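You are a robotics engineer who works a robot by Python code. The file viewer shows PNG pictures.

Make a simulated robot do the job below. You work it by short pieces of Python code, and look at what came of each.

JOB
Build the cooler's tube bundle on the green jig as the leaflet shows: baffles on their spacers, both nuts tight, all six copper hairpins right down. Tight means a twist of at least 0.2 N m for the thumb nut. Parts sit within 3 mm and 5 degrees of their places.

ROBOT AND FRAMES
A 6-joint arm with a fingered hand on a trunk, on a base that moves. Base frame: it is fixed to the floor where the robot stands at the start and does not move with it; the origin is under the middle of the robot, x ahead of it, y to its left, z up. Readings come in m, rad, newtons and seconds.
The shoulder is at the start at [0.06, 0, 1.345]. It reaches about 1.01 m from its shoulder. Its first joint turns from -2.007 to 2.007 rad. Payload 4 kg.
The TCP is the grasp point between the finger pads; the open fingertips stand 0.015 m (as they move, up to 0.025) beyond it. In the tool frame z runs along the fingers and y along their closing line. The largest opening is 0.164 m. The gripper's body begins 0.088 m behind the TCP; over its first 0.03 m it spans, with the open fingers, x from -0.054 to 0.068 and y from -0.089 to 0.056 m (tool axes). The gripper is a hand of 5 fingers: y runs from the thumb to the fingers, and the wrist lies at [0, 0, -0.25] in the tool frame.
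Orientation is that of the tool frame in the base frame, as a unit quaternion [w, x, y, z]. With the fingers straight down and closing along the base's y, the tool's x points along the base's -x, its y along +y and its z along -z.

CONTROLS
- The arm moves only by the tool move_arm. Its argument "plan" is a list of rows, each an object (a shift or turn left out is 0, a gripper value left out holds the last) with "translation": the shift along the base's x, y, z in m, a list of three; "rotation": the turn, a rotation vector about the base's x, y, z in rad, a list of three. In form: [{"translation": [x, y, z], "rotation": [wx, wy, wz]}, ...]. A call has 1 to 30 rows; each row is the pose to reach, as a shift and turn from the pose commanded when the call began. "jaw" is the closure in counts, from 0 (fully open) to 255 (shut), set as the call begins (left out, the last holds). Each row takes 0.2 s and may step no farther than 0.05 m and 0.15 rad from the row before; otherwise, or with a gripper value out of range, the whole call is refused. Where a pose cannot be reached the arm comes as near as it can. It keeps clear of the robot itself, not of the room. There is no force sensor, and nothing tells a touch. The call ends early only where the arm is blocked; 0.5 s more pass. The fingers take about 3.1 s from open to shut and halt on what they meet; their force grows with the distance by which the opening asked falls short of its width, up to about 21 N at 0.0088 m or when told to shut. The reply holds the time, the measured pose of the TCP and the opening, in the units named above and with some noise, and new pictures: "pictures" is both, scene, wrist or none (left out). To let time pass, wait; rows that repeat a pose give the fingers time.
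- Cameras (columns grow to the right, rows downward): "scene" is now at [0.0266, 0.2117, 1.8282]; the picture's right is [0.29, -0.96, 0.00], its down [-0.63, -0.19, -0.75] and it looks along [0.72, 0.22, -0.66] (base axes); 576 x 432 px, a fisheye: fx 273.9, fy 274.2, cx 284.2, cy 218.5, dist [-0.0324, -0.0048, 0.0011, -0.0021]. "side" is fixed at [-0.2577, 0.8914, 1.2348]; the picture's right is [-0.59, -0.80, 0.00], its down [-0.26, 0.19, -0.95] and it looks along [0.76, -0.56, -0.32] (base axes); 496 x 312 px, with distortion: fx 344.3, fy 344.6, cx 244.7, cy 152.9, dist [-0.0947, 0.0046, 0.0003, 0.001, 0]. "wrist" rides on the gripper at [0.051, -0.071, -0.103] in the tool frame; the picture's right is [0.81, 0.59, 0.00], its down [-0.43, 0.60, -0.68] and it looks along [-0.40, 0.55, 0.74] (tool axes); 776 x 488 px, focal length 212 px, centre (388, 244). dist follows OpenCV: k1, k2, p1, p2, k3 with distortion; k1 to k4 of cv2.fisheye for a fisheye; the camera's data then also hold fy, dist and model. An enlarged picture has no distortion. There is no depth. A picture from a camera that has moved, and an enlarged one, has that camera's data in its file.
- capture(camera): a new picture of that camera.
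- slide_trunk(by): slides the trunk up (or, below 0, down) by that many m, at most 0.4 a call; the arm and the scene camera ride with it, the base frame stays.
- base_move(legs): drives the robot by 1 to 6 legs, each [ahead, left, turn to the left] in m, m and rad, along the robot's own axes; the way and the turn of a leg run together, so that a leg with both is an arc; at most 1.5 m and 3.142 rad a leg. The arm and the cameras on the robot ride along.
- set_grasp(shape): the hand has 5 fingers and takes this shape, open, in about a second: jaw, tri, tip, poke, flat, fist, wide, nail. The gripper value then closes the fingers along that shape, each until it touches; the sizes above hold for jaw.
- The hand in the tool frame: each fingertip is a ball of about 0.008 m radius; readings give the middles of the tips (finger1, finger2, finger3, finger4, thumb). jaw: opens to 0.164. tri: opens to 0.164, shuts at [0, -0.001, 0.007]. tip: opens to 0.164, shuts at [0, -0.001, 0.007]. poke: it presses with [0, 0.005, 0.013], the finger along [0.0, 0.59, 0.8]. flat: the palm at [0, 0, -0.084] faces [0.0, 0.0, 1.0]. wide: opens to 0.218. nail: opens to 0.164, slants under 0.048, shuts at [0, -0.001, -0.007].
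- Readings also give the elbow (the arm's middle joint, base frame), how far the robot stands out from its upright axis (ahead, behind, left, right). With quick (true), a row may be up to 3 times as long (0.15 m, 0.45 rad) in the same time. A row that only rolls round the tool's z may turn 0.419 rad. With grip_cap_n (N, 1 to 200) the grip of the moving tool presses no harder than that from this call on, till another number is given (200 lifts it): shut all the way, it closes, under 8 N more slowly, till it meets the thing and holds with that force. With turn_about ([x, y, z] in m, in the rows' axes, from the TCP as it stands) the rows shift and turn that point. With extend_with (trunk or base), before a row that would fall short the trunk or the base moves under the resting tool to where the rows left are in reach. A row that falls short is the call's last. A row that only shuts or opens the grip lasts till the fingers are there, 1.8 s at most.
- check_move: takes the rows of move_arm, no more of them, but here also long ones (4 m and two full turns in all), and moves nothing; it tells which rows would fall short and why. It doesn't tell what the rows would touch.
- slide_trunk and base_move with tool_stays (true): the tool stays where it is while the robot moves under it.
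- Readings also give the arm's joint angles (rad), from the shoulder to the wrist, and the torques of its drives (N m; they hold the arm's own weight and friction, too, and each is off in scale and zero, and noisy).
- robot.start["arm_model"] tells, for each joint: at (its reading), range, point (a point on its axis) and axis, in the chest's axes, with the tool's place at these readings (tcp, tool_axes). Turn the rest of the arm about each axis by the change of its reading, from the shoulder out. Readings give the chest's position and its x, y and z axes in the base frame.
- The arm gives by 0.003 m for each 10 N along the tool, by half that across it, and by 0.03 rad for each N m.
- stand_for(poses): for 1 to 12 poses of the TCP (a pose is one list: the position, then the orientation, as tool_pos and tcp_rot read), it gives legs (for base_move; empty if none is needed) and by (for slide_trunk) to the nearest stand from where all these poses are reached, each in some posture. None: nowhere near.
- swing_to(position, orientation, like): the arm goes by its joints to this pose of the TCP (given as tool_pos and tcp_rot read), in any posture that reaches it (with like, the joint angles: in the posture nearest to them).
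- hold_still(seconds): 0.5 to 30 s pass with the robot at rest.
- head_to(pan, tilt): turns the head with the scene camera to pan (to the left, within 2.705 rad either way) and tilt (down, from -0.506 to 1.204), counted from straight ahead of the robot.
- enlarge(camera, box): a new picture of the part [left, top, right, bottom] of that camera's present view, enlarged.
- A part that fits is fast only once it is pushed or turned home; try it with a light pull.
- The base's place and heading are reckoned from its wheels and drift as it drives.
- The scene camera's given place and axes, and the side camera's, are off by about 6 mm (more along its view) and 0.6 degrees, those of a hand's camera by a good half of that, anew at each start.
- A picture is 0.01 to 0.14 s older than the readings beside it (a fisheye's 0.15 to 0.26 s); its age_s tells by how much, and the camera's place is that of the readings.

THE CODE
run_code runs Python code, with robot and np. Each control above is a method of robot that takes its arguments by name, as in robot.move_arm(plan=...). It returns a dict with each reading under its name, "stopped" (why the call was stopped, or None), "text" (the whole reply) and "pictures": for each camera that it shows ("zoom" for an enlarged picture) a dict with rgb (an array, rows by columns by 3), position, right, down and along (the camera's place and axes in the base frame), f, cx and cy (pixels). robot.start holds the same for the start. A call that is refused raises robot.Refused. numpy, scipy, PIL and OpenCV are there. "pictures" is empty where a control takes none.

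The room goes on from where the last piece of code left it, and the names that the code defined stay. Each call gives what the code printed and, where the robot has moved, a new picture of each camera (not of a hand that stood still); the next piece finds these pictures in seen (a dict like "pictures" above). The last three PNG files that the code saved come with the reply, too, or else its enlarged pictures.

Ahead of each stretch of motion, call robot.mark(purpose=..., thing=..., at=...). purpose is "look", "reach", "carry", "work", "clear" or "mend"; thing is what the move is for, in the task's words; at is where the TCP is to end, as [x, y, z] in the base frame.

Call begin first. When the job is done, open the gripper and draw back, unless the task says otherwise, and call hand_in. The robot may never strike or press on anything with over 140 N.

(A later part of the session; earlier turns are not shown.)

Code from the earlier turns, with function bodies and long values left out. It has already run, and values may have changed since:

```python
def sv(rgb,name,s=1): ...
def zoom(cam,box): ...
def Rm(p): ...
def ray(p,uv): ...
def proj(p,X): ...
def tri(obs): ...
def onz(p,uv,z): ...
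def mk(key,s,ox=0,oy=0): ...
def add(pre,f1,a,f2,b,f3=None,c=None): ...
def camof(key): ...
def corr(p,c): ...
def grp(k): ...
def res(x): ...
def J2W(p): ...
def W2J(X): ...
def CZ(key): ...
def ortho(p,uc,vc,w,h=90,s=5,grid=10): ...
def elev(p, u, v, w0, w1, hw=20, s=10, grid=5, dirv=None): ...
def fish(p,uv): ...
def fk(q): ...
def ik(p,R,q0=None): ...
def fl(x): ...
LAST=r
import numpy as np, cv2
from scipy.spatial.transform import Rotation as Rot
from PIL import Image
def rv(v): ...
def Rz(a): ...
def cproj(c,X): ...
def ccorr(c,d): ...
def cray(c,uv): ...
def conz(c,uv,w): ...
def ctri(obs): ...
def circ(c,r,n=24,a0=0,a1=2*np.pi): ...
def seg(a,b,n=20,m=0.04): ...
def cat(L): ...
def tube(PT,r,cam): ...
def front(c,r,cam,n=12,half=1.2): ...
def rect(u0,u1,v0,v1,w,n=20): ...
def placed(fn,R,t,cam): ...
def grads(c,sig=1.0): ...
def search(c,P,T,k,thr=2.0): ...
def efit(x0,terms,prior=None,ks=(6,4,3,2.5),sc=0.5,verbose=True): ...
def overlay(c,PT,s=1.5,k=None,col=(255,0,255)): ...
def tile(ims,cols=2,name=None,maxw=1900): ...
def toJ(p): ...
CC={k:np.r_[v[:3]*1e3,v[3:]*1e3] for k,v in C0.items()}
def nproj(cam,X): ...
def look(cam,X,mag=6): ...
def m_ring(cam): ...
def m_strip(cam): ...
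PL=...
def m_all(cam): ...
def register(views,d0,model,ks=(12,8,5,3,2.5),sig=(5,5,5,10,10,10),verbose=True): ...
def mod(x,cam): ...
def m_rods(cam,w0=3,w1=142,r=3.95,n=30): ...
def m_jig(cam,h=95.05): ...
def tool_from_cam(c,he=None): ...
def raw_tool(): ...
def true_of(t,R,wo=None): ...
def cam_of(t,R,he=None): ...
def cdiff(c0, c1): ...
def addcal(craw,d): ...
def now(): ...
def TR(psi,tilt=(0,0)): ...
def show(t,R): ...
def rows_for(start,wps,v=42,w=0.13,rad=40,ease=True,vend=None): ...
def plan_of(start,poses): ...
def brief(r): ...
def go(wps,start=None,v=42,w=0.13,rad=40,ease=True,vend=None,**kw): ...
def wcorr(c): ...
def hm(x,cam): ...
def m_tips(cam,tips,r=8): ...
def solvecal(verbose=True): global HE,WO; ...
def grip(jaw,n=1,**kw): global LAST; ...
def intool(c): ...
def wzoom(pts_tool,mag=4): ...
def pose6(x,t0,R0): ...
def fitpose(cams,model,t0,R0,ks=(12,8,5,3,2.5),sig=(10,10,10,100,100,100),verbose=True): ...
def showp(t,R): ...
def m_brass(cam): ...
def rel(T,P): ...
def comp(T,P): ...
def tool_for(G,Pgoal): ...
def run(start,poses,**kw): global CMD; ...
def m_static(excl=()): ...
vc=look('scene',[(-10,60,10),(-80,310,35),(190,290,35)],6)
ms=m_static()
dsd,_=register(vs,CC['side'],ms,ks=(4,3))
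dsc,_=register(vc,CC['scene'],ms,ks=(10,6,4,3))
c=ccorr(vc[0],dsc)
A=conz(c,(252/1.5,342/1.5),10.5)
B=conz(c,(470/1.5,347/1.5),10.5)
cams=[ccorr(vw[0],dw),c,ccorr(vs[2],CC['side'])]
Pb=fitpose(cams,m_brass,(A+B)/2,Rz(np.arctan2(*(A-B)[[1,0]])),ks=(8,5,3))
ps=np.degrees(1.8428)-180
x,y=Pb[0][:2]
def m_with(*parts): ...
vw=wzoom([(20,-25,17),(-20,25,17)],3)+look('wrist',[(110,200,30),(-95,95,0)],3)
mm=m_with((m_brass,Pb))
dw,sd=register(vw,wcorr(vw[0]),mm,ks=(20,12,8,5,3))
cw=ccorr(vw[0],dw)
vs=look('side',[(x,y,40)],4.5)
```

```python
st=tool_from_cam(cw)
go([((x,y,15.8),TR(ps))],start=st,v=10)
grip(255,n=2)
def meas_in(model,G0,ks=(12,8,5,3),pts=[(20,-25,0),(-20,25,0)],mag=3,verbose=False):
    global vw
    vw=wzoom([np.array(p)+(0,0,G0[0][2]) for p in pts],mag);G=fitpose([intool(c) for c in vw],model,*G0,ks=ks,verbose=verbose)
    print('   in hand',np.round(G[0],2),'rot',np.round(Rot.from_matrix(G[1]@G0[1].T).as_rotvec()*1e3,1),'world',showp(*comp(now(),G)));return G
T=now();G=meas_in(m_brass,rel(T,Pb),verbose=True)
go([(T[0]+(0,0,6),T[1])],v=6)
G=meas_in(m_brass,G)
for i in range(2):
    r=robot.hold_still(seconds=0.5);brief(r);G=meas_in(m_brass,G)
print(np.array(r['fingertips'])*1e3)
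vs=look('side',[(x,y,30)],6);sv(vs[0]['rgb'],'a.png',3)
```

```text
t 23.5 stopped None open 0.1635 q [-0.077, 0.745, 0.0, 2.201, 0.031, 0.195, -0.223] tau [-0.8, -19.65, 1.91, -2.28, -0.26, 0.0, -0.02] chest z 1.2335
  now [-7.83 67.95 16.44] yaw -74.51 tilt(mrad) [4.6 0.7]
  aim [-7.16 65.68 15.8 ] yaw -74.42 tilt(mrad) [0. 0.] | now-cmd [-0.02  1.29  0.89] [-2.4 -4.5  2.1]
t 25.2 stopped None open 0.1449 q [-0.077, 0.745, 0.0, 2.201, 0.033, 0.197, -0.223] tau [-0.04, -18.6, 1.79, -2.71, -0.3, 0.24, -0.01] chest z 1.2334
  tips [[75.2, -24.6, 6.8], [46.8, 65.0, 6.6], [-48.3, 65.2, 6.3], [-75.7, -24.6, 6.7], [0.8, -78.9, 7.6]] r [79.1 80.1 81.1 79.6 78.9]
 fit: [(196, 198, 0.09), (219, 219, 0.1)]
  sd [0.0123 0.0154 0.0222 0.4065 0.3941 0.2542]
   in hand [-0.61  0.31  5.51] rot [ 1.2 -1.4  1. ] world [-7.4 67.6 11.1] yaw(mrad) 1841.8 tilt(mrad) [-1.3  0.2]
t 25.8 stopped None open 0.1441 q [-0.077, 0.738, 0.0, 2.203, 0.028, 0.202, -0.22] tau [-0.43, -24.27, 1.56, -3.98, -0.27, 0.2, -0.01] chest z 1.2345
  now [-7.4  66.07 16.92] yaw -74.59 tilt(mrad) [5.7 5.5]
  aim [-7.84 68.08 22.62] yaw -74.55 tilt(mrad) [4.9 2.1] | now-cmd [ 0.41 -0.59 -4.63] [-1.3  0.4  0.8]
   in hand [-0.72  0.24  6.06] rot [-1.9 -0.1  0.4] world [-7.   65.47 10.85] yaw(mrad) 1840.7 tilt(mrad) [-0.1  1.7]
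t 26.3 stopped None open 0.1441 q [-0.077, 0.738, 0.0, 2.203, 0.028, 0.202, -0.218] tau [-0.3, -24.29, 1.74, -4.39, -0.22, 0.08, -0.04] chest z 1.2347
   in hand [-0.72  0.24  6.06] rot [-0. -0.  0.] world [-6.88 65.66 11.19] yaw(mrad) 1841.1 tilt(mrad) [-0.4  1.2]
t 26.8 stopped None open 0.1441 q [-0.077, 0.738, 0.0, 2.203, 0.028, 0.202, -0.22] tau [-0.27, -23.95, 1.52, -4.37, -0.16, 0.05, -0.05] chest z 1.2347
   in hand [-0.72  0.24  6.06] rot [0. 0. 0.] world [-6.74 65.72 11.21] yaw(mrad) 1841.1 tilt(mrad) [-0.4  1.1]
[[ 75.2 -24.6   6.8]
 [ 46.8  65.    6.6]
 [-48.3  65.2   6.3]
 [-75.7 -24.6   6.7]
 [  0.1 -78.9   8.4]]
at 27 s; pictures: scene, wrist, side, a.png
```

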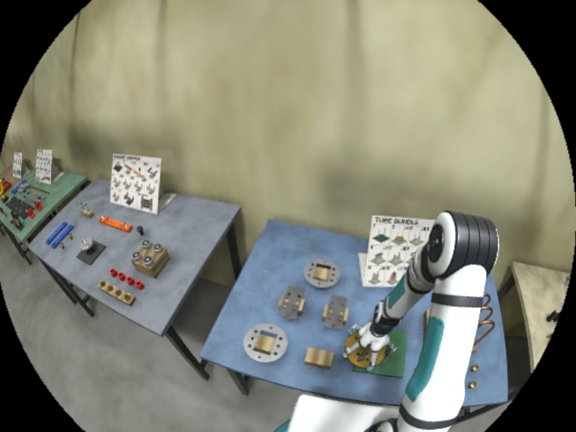

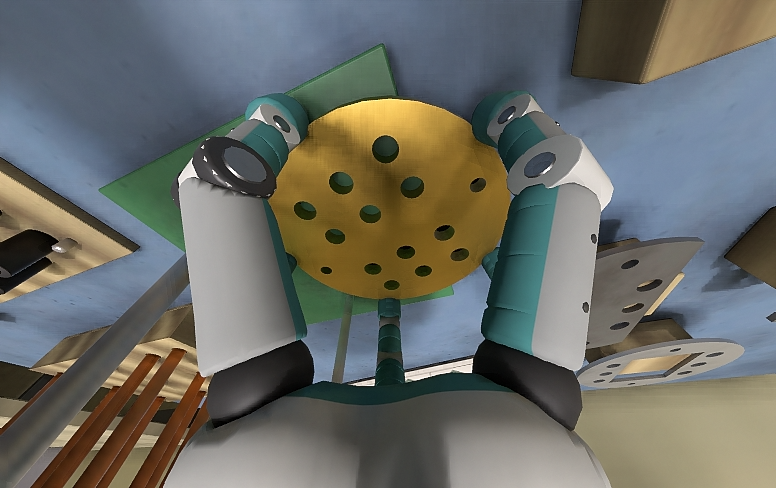

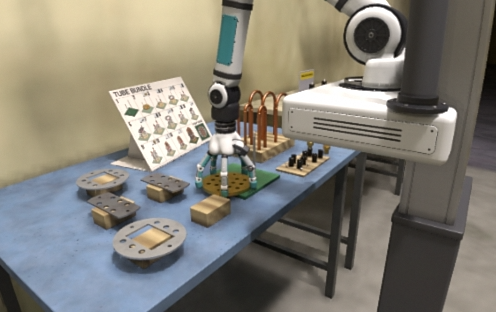

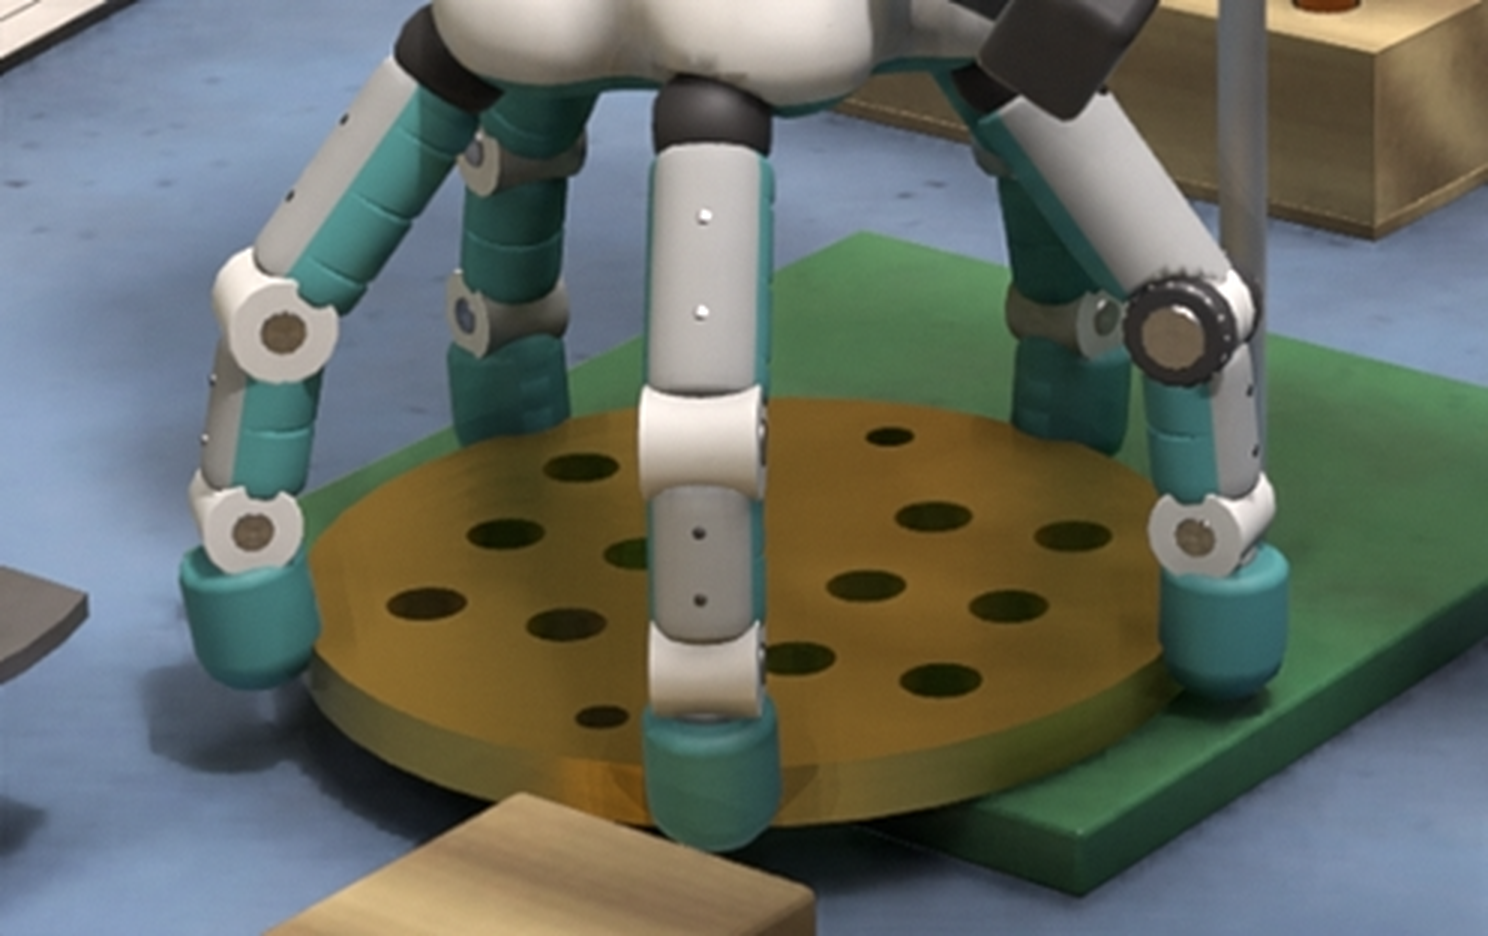

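```python
robot.mark(purpose='carry',thing='brass tube sheet onto the rods',at=fl(J2W((0,0,85))))
T=now();G0=G
go([(T[0]+(0,5,34),TR(ps))],v=7,w=0.05)
G=meas_in(m_brass,G0)
```

```text
t 28.7 stopped None open 0.1441 q [-0.094, 0.628, 0.0, 2.241, -0.012, 0.276, -0.162] tau [-0.32, -23.46, 1.67, -5.56, -0.14, 0.2, -0.09] chest z 1.2347
  now [-7.94 71.27 55.38] yaw -74.61 tilt(mrad) [-4.9  3.8]
  aim [-7.13 71.32 51.28] yaw -74.42 tilt(mrad) [-0. -0.] | now-cmd [-0.14 -0.39 -0.17] [-6.5  3.5 -2.2]
   in hand [-0.74  0.22  6.08] rot [ 0.5 -0.2  3.1] world [-7.56 70.58 49.31] yaw(mrad) 1837.2 tilt(mrad) [-11.1   0.4]
at 29 s; pictures: scene, wrist, side, 170_zoom.png, 171_zoom.png
```

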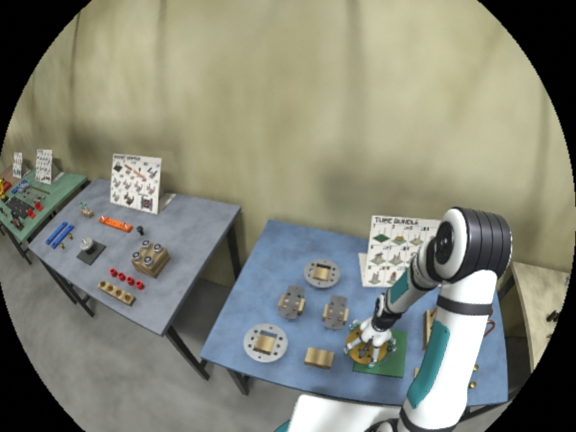

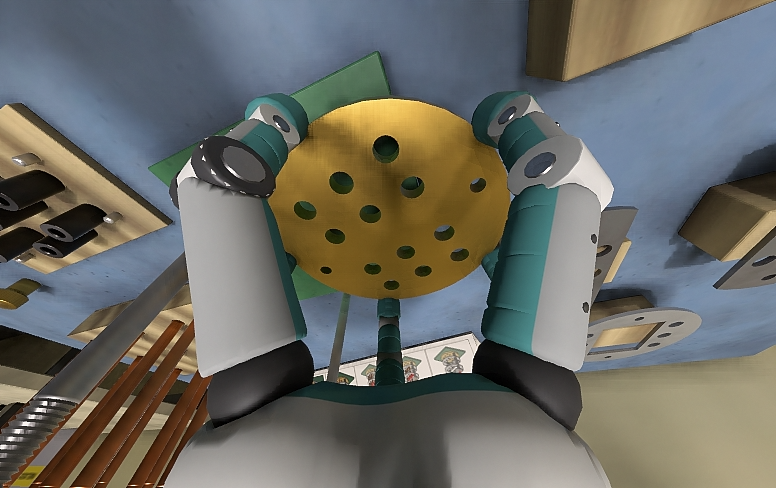

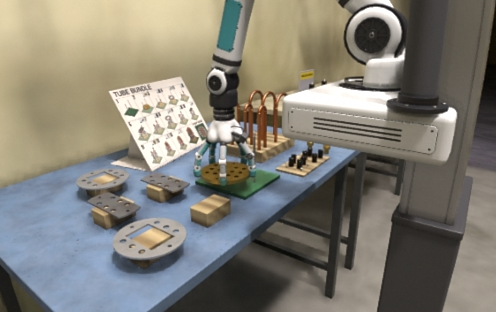

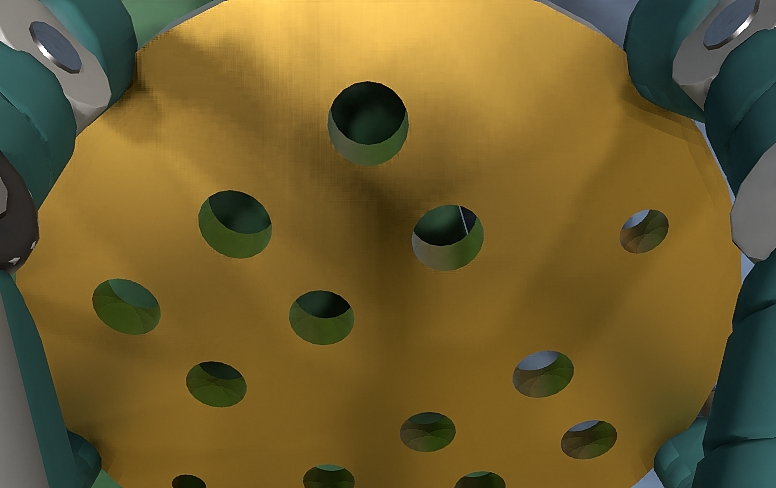

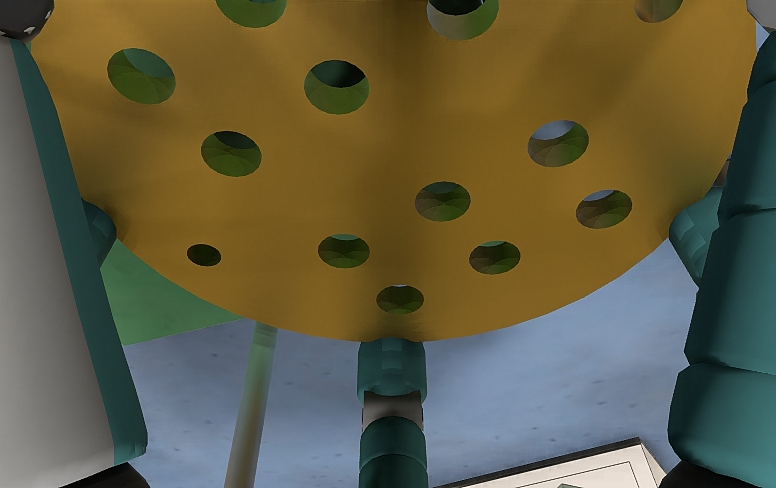

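```python
def blank(): Image.fromarray(np.zeros((8,8,3),np.uint8)).save('z.png')
go([((-7,74,125),TR(ps)),((-7,74,194),TR(ps))],v=7,w=0.05)
G=meas_in(m_brass,G0);blank()
```

```text
t 33.6 stopped None open 0.1434 q [-0.099, 0.243, 0.0, 2.295, -0.003, 0.6, -0.166] tau [-0.38, -19.6, 1.7, -9.78, -0.21, 0.17, 0.01] chest z 1.2331
  now [ -7.22  73.24 194.07] yaw -74.57 tilt(mrad) [-3.5 -2.7]
  aim [ -7.  74. 194.] yaw -74.42 tilt(mrad) [0. 0.] | now-cmd [-0.36 -1.16 -0.1 ] [-10.    0.8  -4.8]
   in hand [-0.66  0.1   6.21] rot [ 1.9  0.2 -0.6] world [ -6.93  72.6  187.86] yaw(mrad) 1841.6 tilt(mrad) [-9.7 -4.6]
at 34 s; pictures: scene, wrist, side, z.png
```

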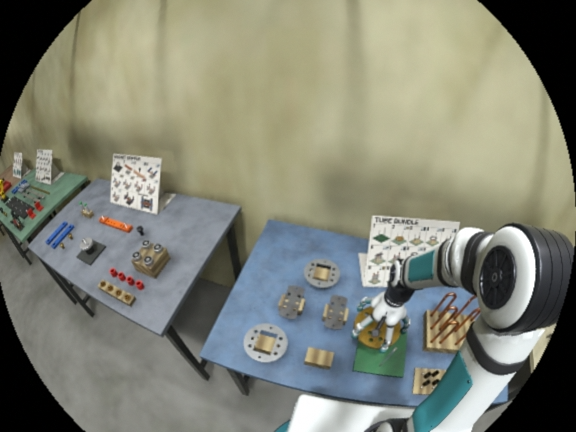

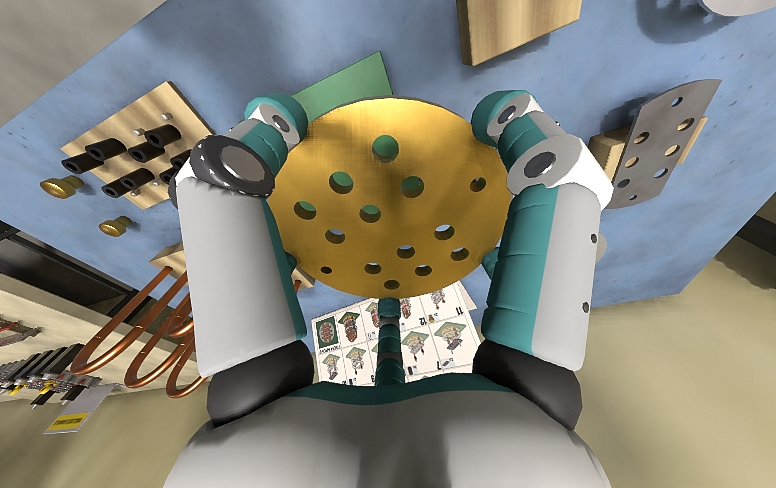

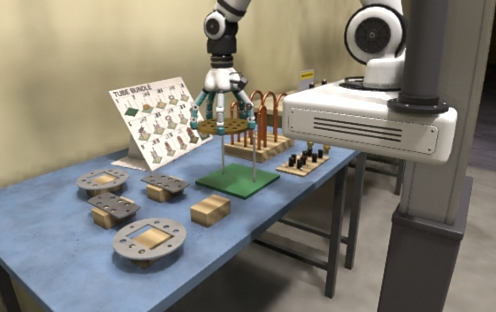

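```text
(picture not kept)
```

```python
tg=tool_for(G,((0,0,174),Rz(np.pi)));print(show(*tg))
go([(tg[0]+(0,0,14),tg[1]),tg],v=6,w=0.065,rad=3)
G=meas_in(m_brass,G0)
def plate_check(model,G,extra=(),wmin=3,wtop=158,name='a.png',scene=True):
    """held plate's pose in the jig frame: from the readings, from the hand camera's own fix, and from side (+head) pictures"""
    global vs,vc,dsc
    T=now();P0=comp(T,G);print(' reading',showp(*P0))
    vs=look('side',[P0[0]+(0,0,-12)],5.5);cs=ccorr(vs[0],CC['side']);cams=[cs]
    if scene:
        vc=look('scene',[P0[0]*(1,1,0.6),(110,290,35),(-80,330,35)],6);dsc,_=register(vc,dsc,m_static(),ks=(10,6,4,3),verbose=False);cams.append(ccorr(vc[0],dsc))
    P1=fitpose(cams,model,*P0,ks=(5,3,2.5),sig=(3,3,3,3,3,10));print(' side/head',showp(*P1))
    tile([overlay(c,cat([placed(model,P1[1],P1[0],c['t']),m_rods(c['t'],wmin)]),s,k=2.5) for c,s in zip(cams,(2.2,1.4))],2,name)
    return T,P0,P1
T,P0,P1=plate_check(m_brass,G)
```

```text
[ -0.62  -0.1  180.21] yaw -0.08 tilt(mrad) [-0.2  6.4]
t 38.9 stopped None open 0.1438 q [0.091, 0.3, 0.0, 2.262, 0.0, 0.592, -1.665] tau [-0.27, -20.82, 1.8, -9.74, -0.22, 0.2, -0.07] chest z 1.2331
  now [  0.2   -1.06 179.38] yaw 0.25 tilt(mrad) [-0.7 14.1]
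  aim [ -0.62  -0.1  180.21] yaw -0.08 tilt(mrad) [-0.2  6.4] | now-cmd [ 0.46 -2.12 -0.94] [-4.  -1.8  1.1]
   in hand [-0.71 -0.15  6.35] rot [ 2.1 -0.3  1.2] world [  0.82  -1.22 173.02] yaw(mrad) -3137.5 tilt(mrad) [-0.7  7.2]
 reading [  0.82  -1.22 173.02] yaw(mrad) -3137.5 tilt(mrad) [-0.7  7.2]
 fit: [(202, 209, 0.16), (143, 153, 0.26)]
  sd [0.0559 0.0577 0.032  0.6623 0.6056 1.2699]
 side/head [  0.41  -0.13 174.44] yaw(mrad) -3137.7 tilt(mrad) [1. 8.]
at 39 s; pictures: scene, wrist, side, a.png
```

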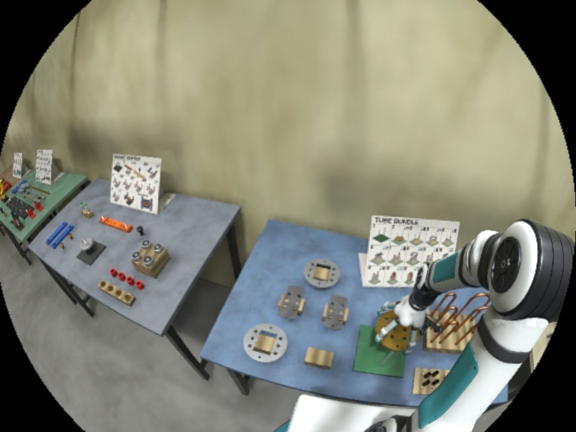

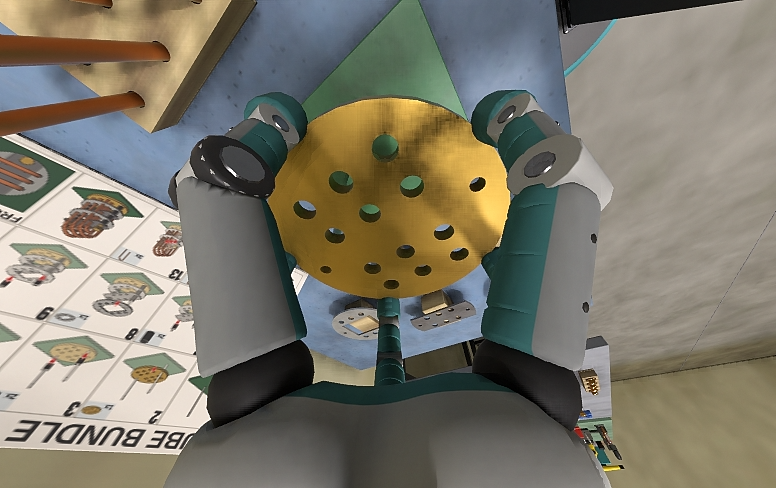

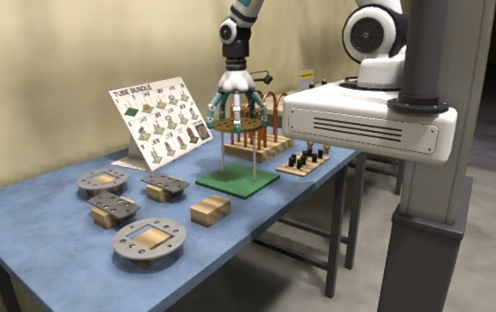

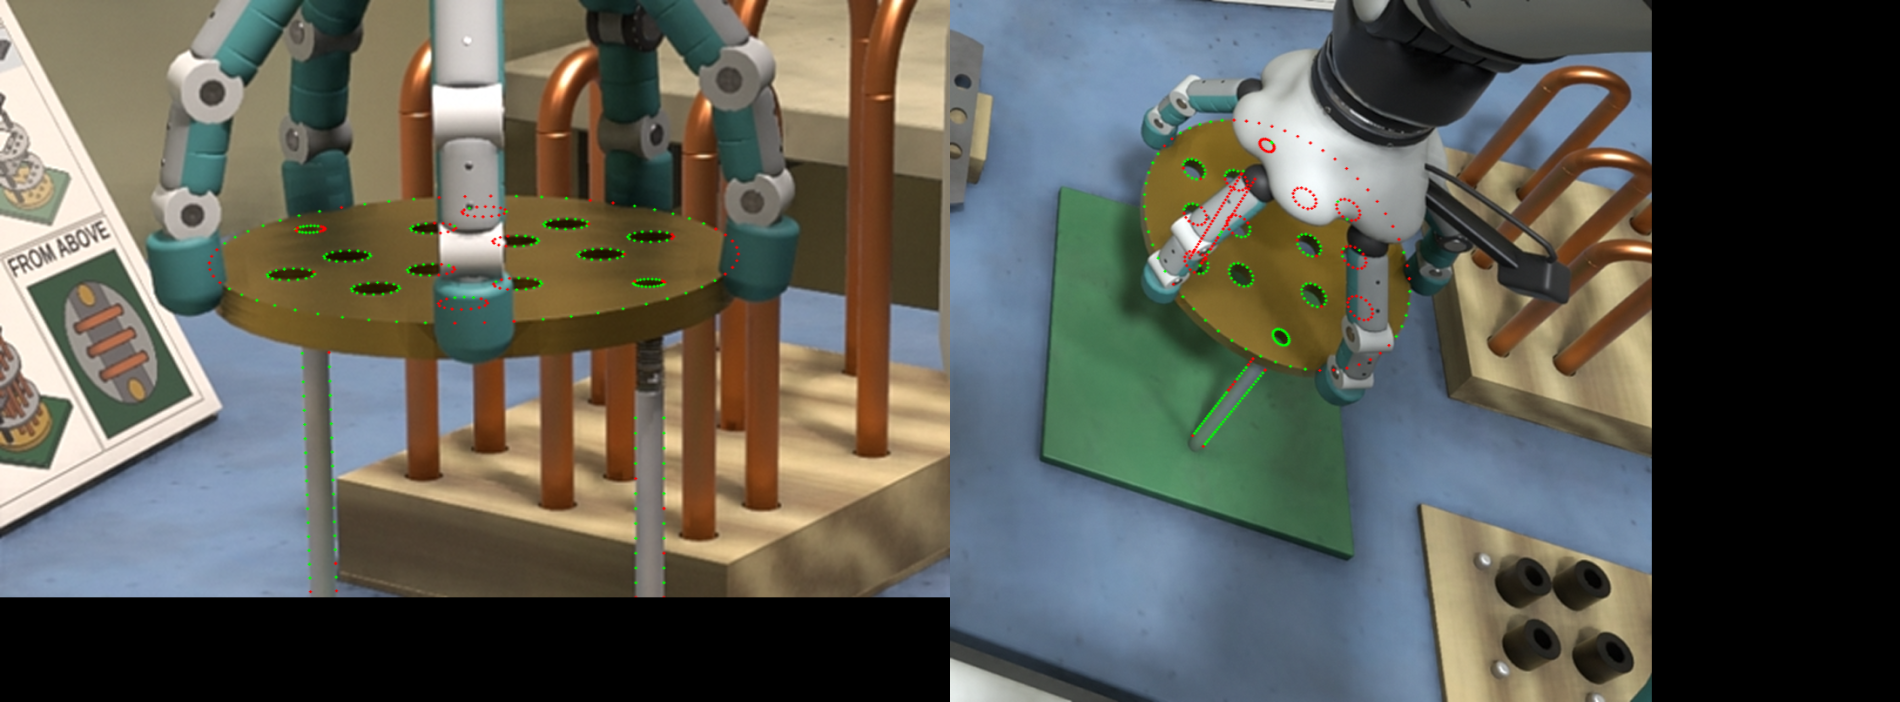

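```python
def m_block(cam): return rect(25,193,-413.8,-168.6,27.6,24)
vq=look('wrist',[(-80,-80,0),(-60,-60,0),(110,290,33),(280,290,33),(60,-170,28)],3.5)
ms=m_static()
dw,sd=register(vq,wcorr(vq[0]),ms,ks=(8,5,3));print(dw,wcorr(vq[0]),sd)
cw=ccorr(vq[0],dw);Tw=tool_from_cam(cw);print(show(*Tw),'|',show(*now()));print(showp(*comp(Tw,G)))
print('tool_pos',true_of(W2J(LAST['tool_pos']),np.eye(3))[0])
tile([overlay(ccorr(v,dw),cat([ms(cw['t']),m_block(0)]),1.1,k=3) for v in [vq[0],vq[2],vq[4]]],2,'a.png');
```

```text
fit: [(36, 43, 0.32), (35, 43, 0.29), (340, 364, 0.17), (340, 364, 0.18), (5, 5, 0.49)]
[ 0.009   3.7315  1.0267  7.9529  8.7229 -7.5351] [ 0.9962  1.8588  2.9416  7.2522  5.8569 -6.9244] [0.0654 0.2108 0.0436 0.3878 0.1654 0.1337]
[  0.72  -1.41 181.99] yaw 0.39 tilt(mrad) [-0.3 15.9] | [  0.2   -1.06 179.38] yaw 0.25 tilt(mrad) [-0.7 14.1]
[  1.33  -1.56 175.63] yaw(mrad) -3135.1 tilt(mrad) [-0.2  9. ]
tool_pos [  0.6978  -1.0044 179.9387]
at 39 s; pictures: a.png
```

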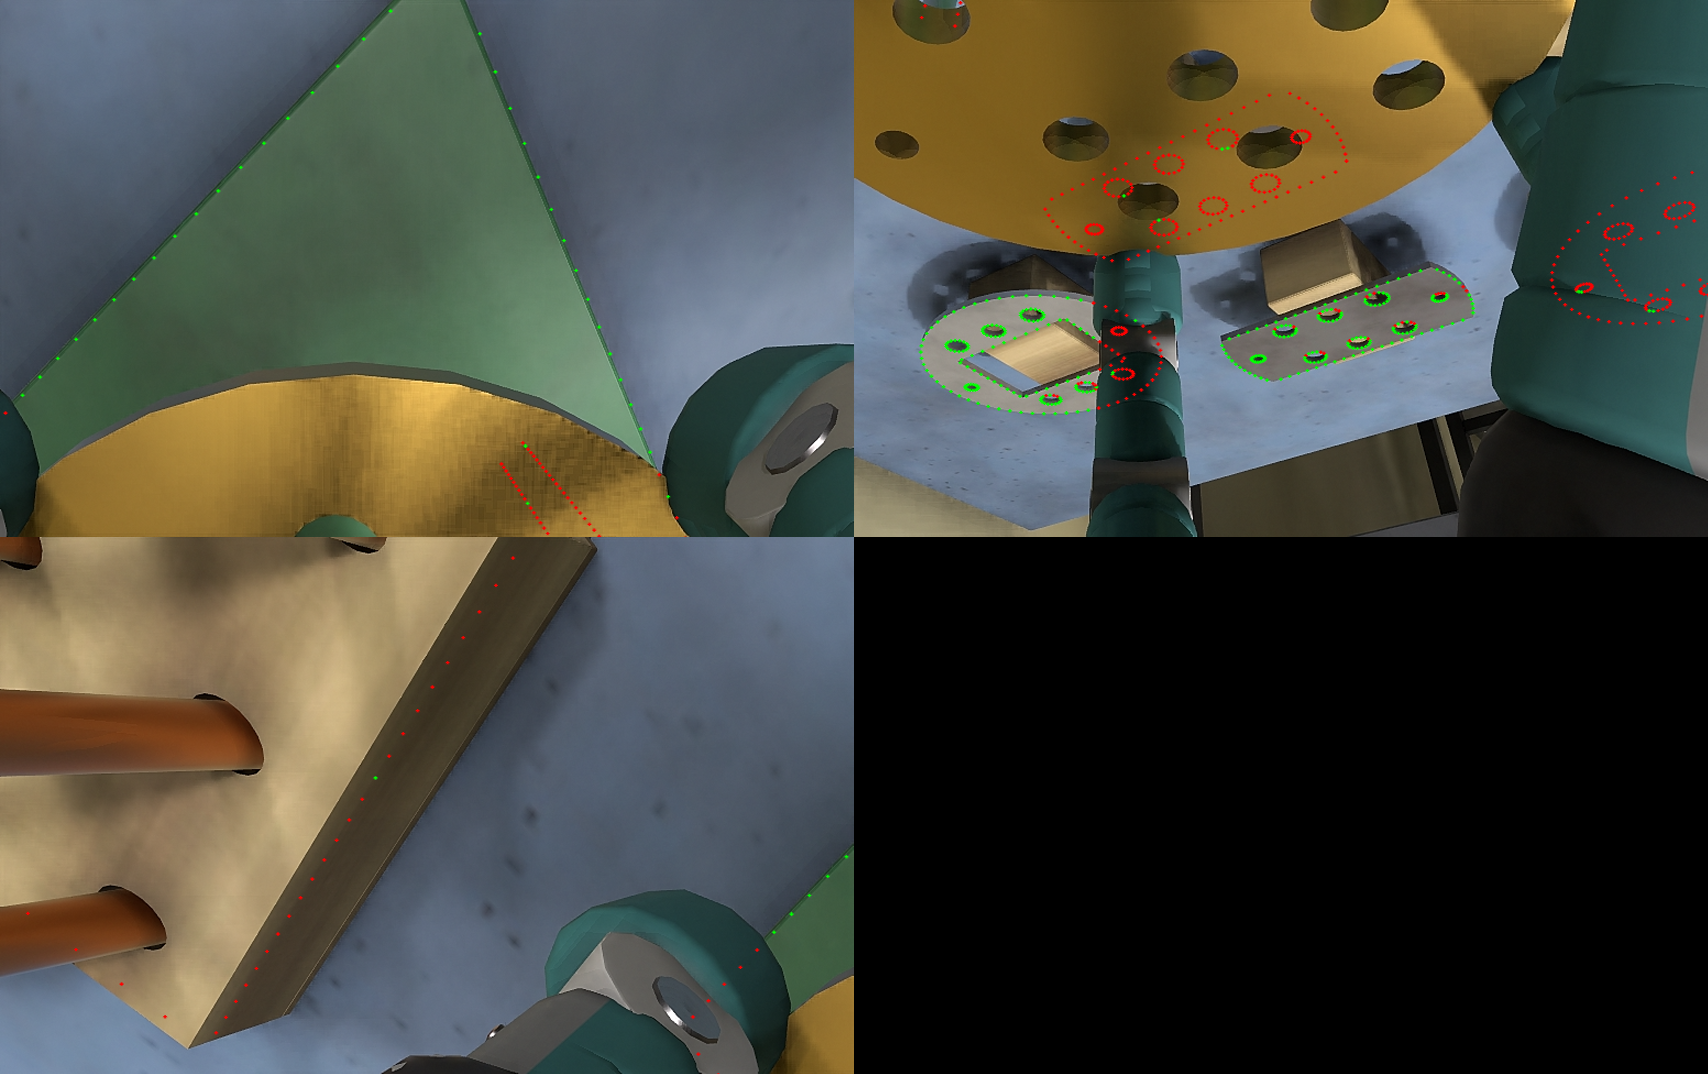

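```python
def chroma(c):
    im=np.asarray(c['rgb'],np.float32);g=(im[...,1]-im[...,2])/(im.sum(2)+10)*400
    q=dict(c);q['rgb']=np.dstack([g,g,g]);q['g']={};return q
def m_plates(cam): return cat([placed(PL[k][0],np.eye(3),np.array(PL[k][1],float),cam) for k in PL])
d0=wcorr(vq[0]);cj=[chroma(v) for v in (vq[0],vq[4])]
terms=[((lambda x,c=c:ccorr(c,x)),(lambda x,cam:rect(-95,95,-95,95,0,60))) for c in cj]+[((lambda x,c=c:ccorr(c,x)),(lambda x,cam:m_plates(cam))) for c in vq[2:3]]
dw,sd=efit(d0,terms,prior=lambda x:(x-d0)/np.array([2,2,2,2,2,2]),ks=(10,8,6,4,3));print(dw,d0,sd)
Tw=tool_from_cam(ccorr(vq[0],dw));print(show(*Tw));print(showp(*comp(Tw,G)))
# joint: wrist pose carries the plate; side fixed; head free
cs=ccorr(vs[0],CC['side'])
def pm(x,cam):
    t,R=comp(tool_from_cam(ccorr(vq[0],x[:6])),G);return placed(m_brass,R,t,cam)
terms=[((lambda x,c=c:ccorr(c,x[:6])),(lambda x,cam:rect(-95,95,-95,95,0,60))) for c in cj]+[((lambda x:ccorr(vq[2],x[:6])),(lambda x,cam:m_plates(cam)))]
terms+=[((lambda x:cs),pm),((lambda x:ccorr(vc[0],x[6:])),pm)]+[((lambda x,c=c:ccorr(c,x[6:])),(lambda x,cam:ms(cam))) for c in vc]
x0=np.r_[dw,dsc];xx,sd=efit(x0,terms,prior=lambda x:(x-x0)/3,ks=(6,4,3,2.5));print(xx,sd)
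Tw=tool_from_cam(ccorr(vq[0],xx[:6]));print(show(*Tw));print(showp(*comp(Tw,G)))
v6=look('wrist',[(-80,-95,0),(-95,-60,0)],8)
tile([overlay(ccorr(v,xx[:6]),rect(-95,95,-95,95,0,60),1.2) for v in v6],2,'a.png');
```

```text
fit: [(89, 91, 0.06), (12, 13, 0.08), (343, 371, 0.15)]
[ 1.0418  3.1729  1.9903  6.4034  7.1126 -6.7267] [ 0.9962  1.8588  2.9416  7.2522  5.8569 -6.9244] [0.0762 0.2741 0.0488 0.5039 0.2068 0.177 ]
[  0.29  -0.61 181.05] yaw 0.29 tilt(mrad) [ 0.6 14.5]
[  0.91  -0.75 174.68] yaw(mrad) -3136.8 tilt(mrad) [0.6 7.6]
 fit: [(88, 91, 0.13), (12, 13, 0.03), (341, 362, 0.16), (194, 206, 0.2), (142, 151, 0.36), (170, 185, 0.3), (671, 700, 0.22), (440, 470, 0.24)]
[ 1.1109  2.5888  2.1264  5.3441  6.9952 -6.7026 -3.1929 -3.3949 -5.0362 13.4021  1.7444 -6.6265] [0.0678 0.0447 0.0186 0.0949 0.1847 0.1527 0.3472 0.2218 0.0983 0.216  0.3002 0.2063]
[  0.1   -0.76 180.65] yaw 0.28 tilt(mrad) [ 1.4 13.8]
[  0.73  -0.9  174.29] yaw(mrad) -3136.9 tilt(mrad) [1.4 6.9]
at 39 s; pictures: a.png
```

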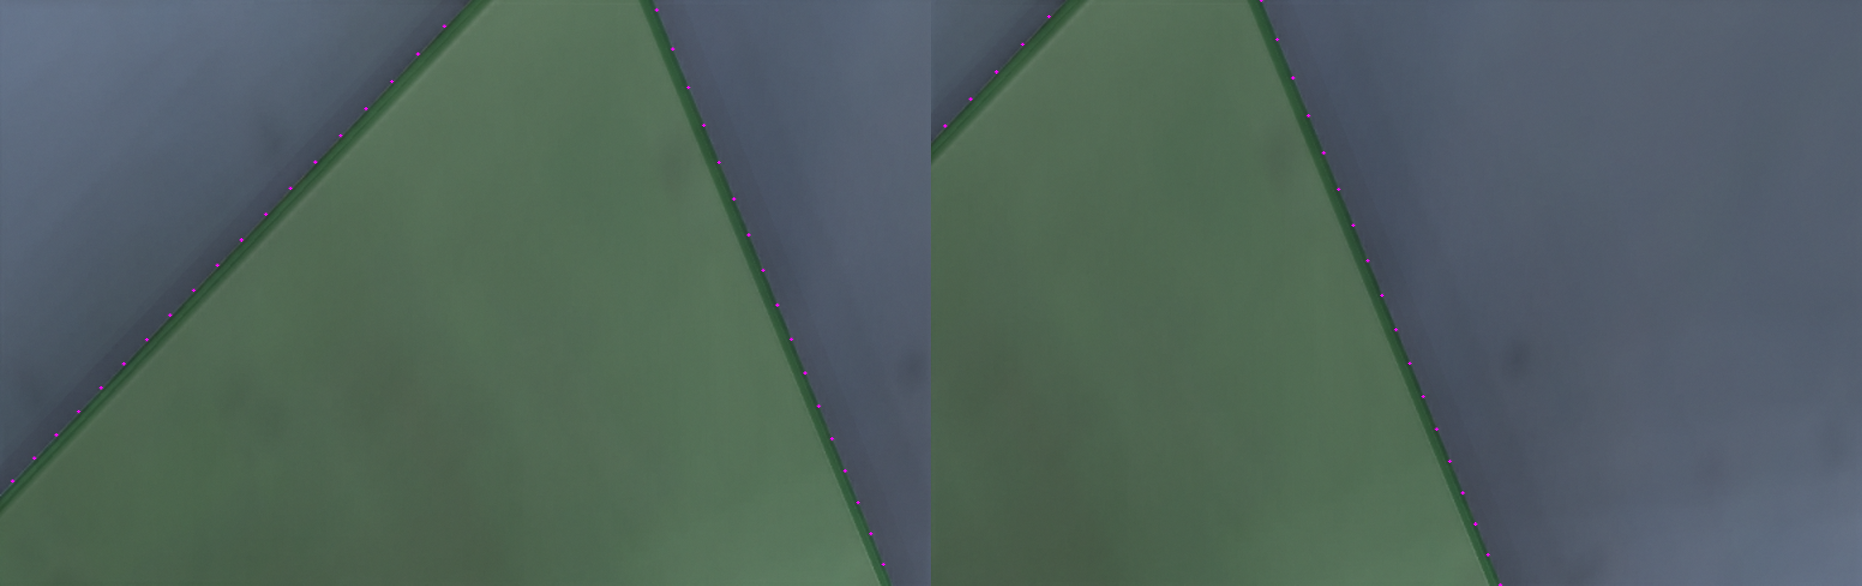

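```python
T=now();Rn=Rz(-0.0045)@T[1];dl=np.array([-0.6,0.6,0])
run(T,[(T[0]+dl+(0,0,-z),Rn) for z in (1,2.5,4.5,7,10,13,16,18)])
G=meas_in(m_brass,G)
T,P0,P1=plate_check(m_brass,G)
```

```text
t 40.8 stopped None open 0.1438 q [0.089, 0.346, 0.0, 2.264, 0.0, 0.543, -1.663] tau [-0.3, -20.64, 1.56, -8.95, -0.21, 0.1, -0.09] chest z 1.2331
  now [ -0.25  -0.54 161.44] yaw 0.29 tilt(mrad) [ 0.1 12.1]
  aim [ -0.4   -0.46 161.38] yaw -0.01 tilt(mrad) [-0.7 14.1] | now-cmd [ 0.62 -2.2  -0.88] [-3.1 -3.8  6.2]
   in hand [-0.71 -0.18  6.38] rot [ 0.1 -1.1  0.1] world [  0.39  -0.71 155.05] yaw(mrad) -3137.0 tilt(mrad) [0.1 4.2]
 reading [  0.39  -0.71 155.05] yaw(mrad) -3137.0 tilt(mrad) [0.1 4.2]
 fit: [(182, 193, 0.2), (129, 147, 0.29)]
  sd [0.0587 0.0606 0.0364 0.7335 0.7131 1.4698]
 side/head [  0.12   0.3  155.13] yaw(mrad) -3140.0 tilt(mrad) [-0.1  6.6]
at 41 s; pictures: scene, wrist, side, a.png
```

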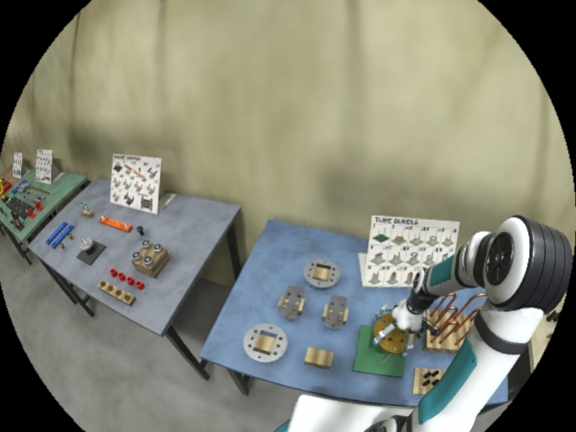

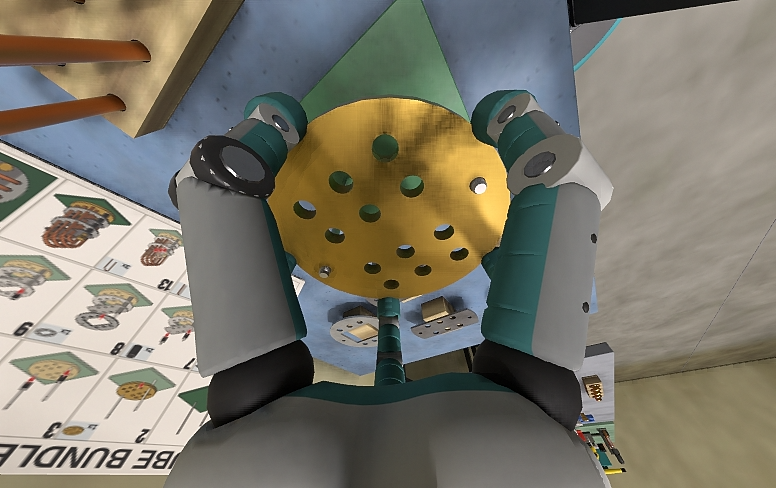

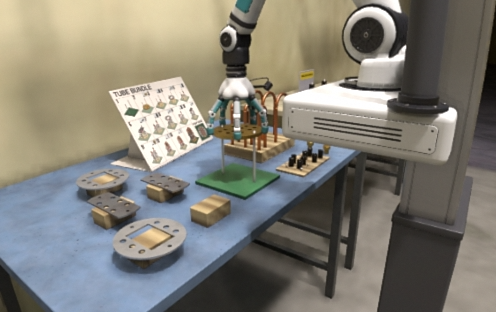

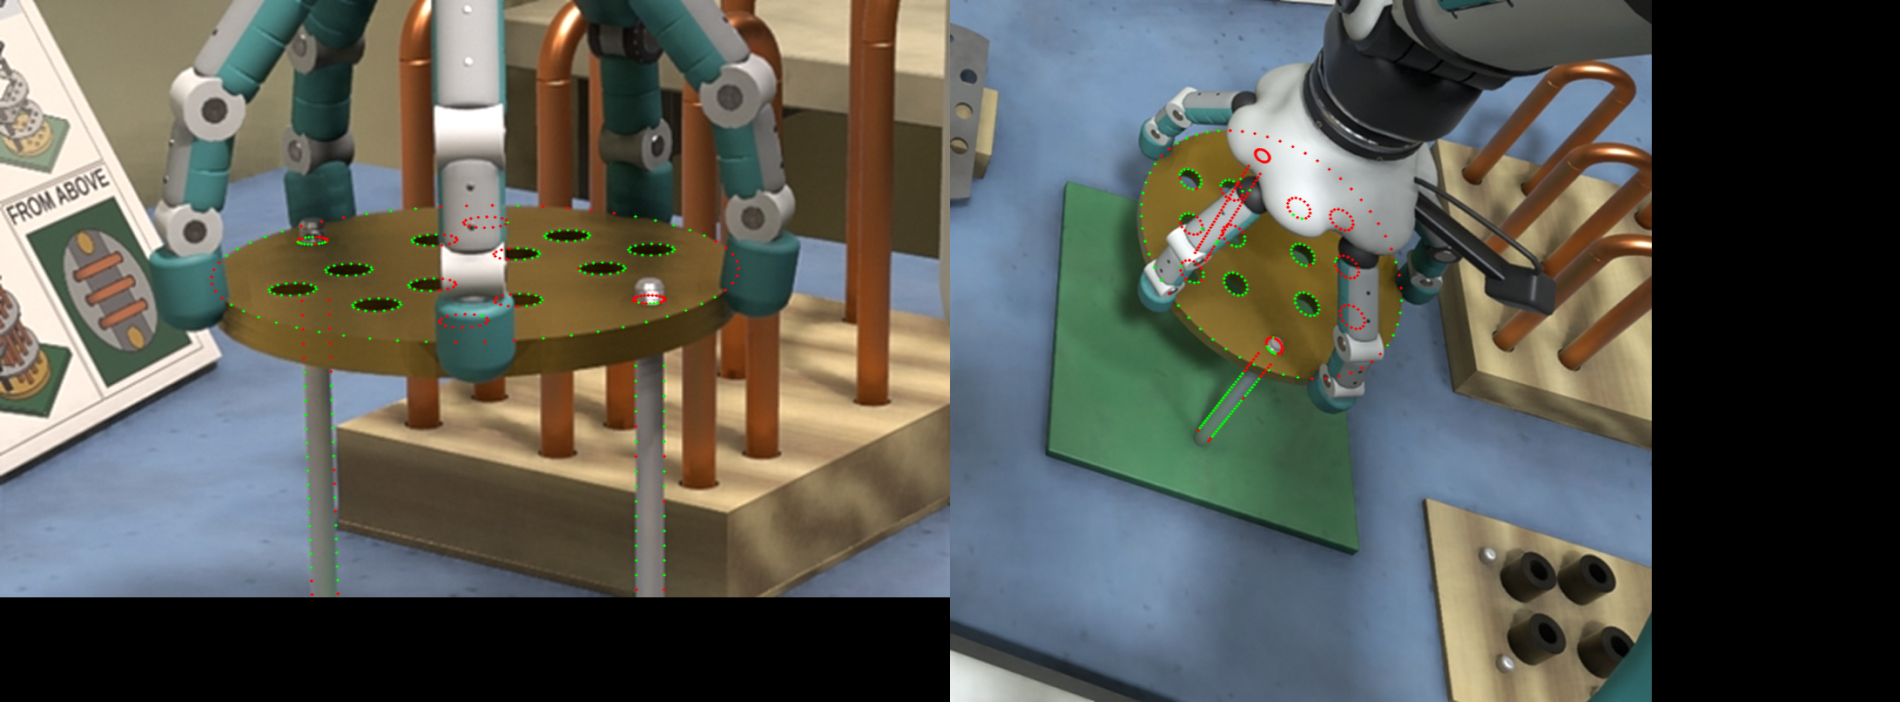

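```python
T=now()
go([(T[0]+(0,0,-80),rv([0,-0.008,0])@T[1])],v=10)
G=meas_in(m_brass,G)
vs=look('side',[(0,0,130)],5);vc=look('scene',[(0,0,130)],6)
tile([cv2.resize(vs[0]['rgb'],None,fx=2.2,fy=2.2),cv2.resize(vc[0]['rgb'],None,fx=1.3,fy=1.3)],2,'a.png');
```

```text
t 43.2 stopped None open 0.144 q [0.089, 0.56, 0.0, 2.238, 0.009, 0.349, -1.669] tau [-0.64, -22.99, 1.67, -6.45, -0.27, 0.04, -0.03] chest z 1.2337
  now [-1.31  0.86 82.16] yaw 0.10 tilt(mrad) [2.6 7.3]
  aim [-0.25 -0.54 81.44] yaw 0.29 tilt(mrad) [0.1 4.1] | now-cmd [-0.44 -0.8  -0.16] [-0.7 -0.6  2.9]
   in hand [-0.76 -0.37  6.82] rot [ 0.9 -0.6  1.1] world [-0.6   0.5  75.33] yaw(mrad) -3141.3 tilt(mrad) [ 1.7 -1.3]
at 43 s; pictures: scene, wrist, side, a.png
```

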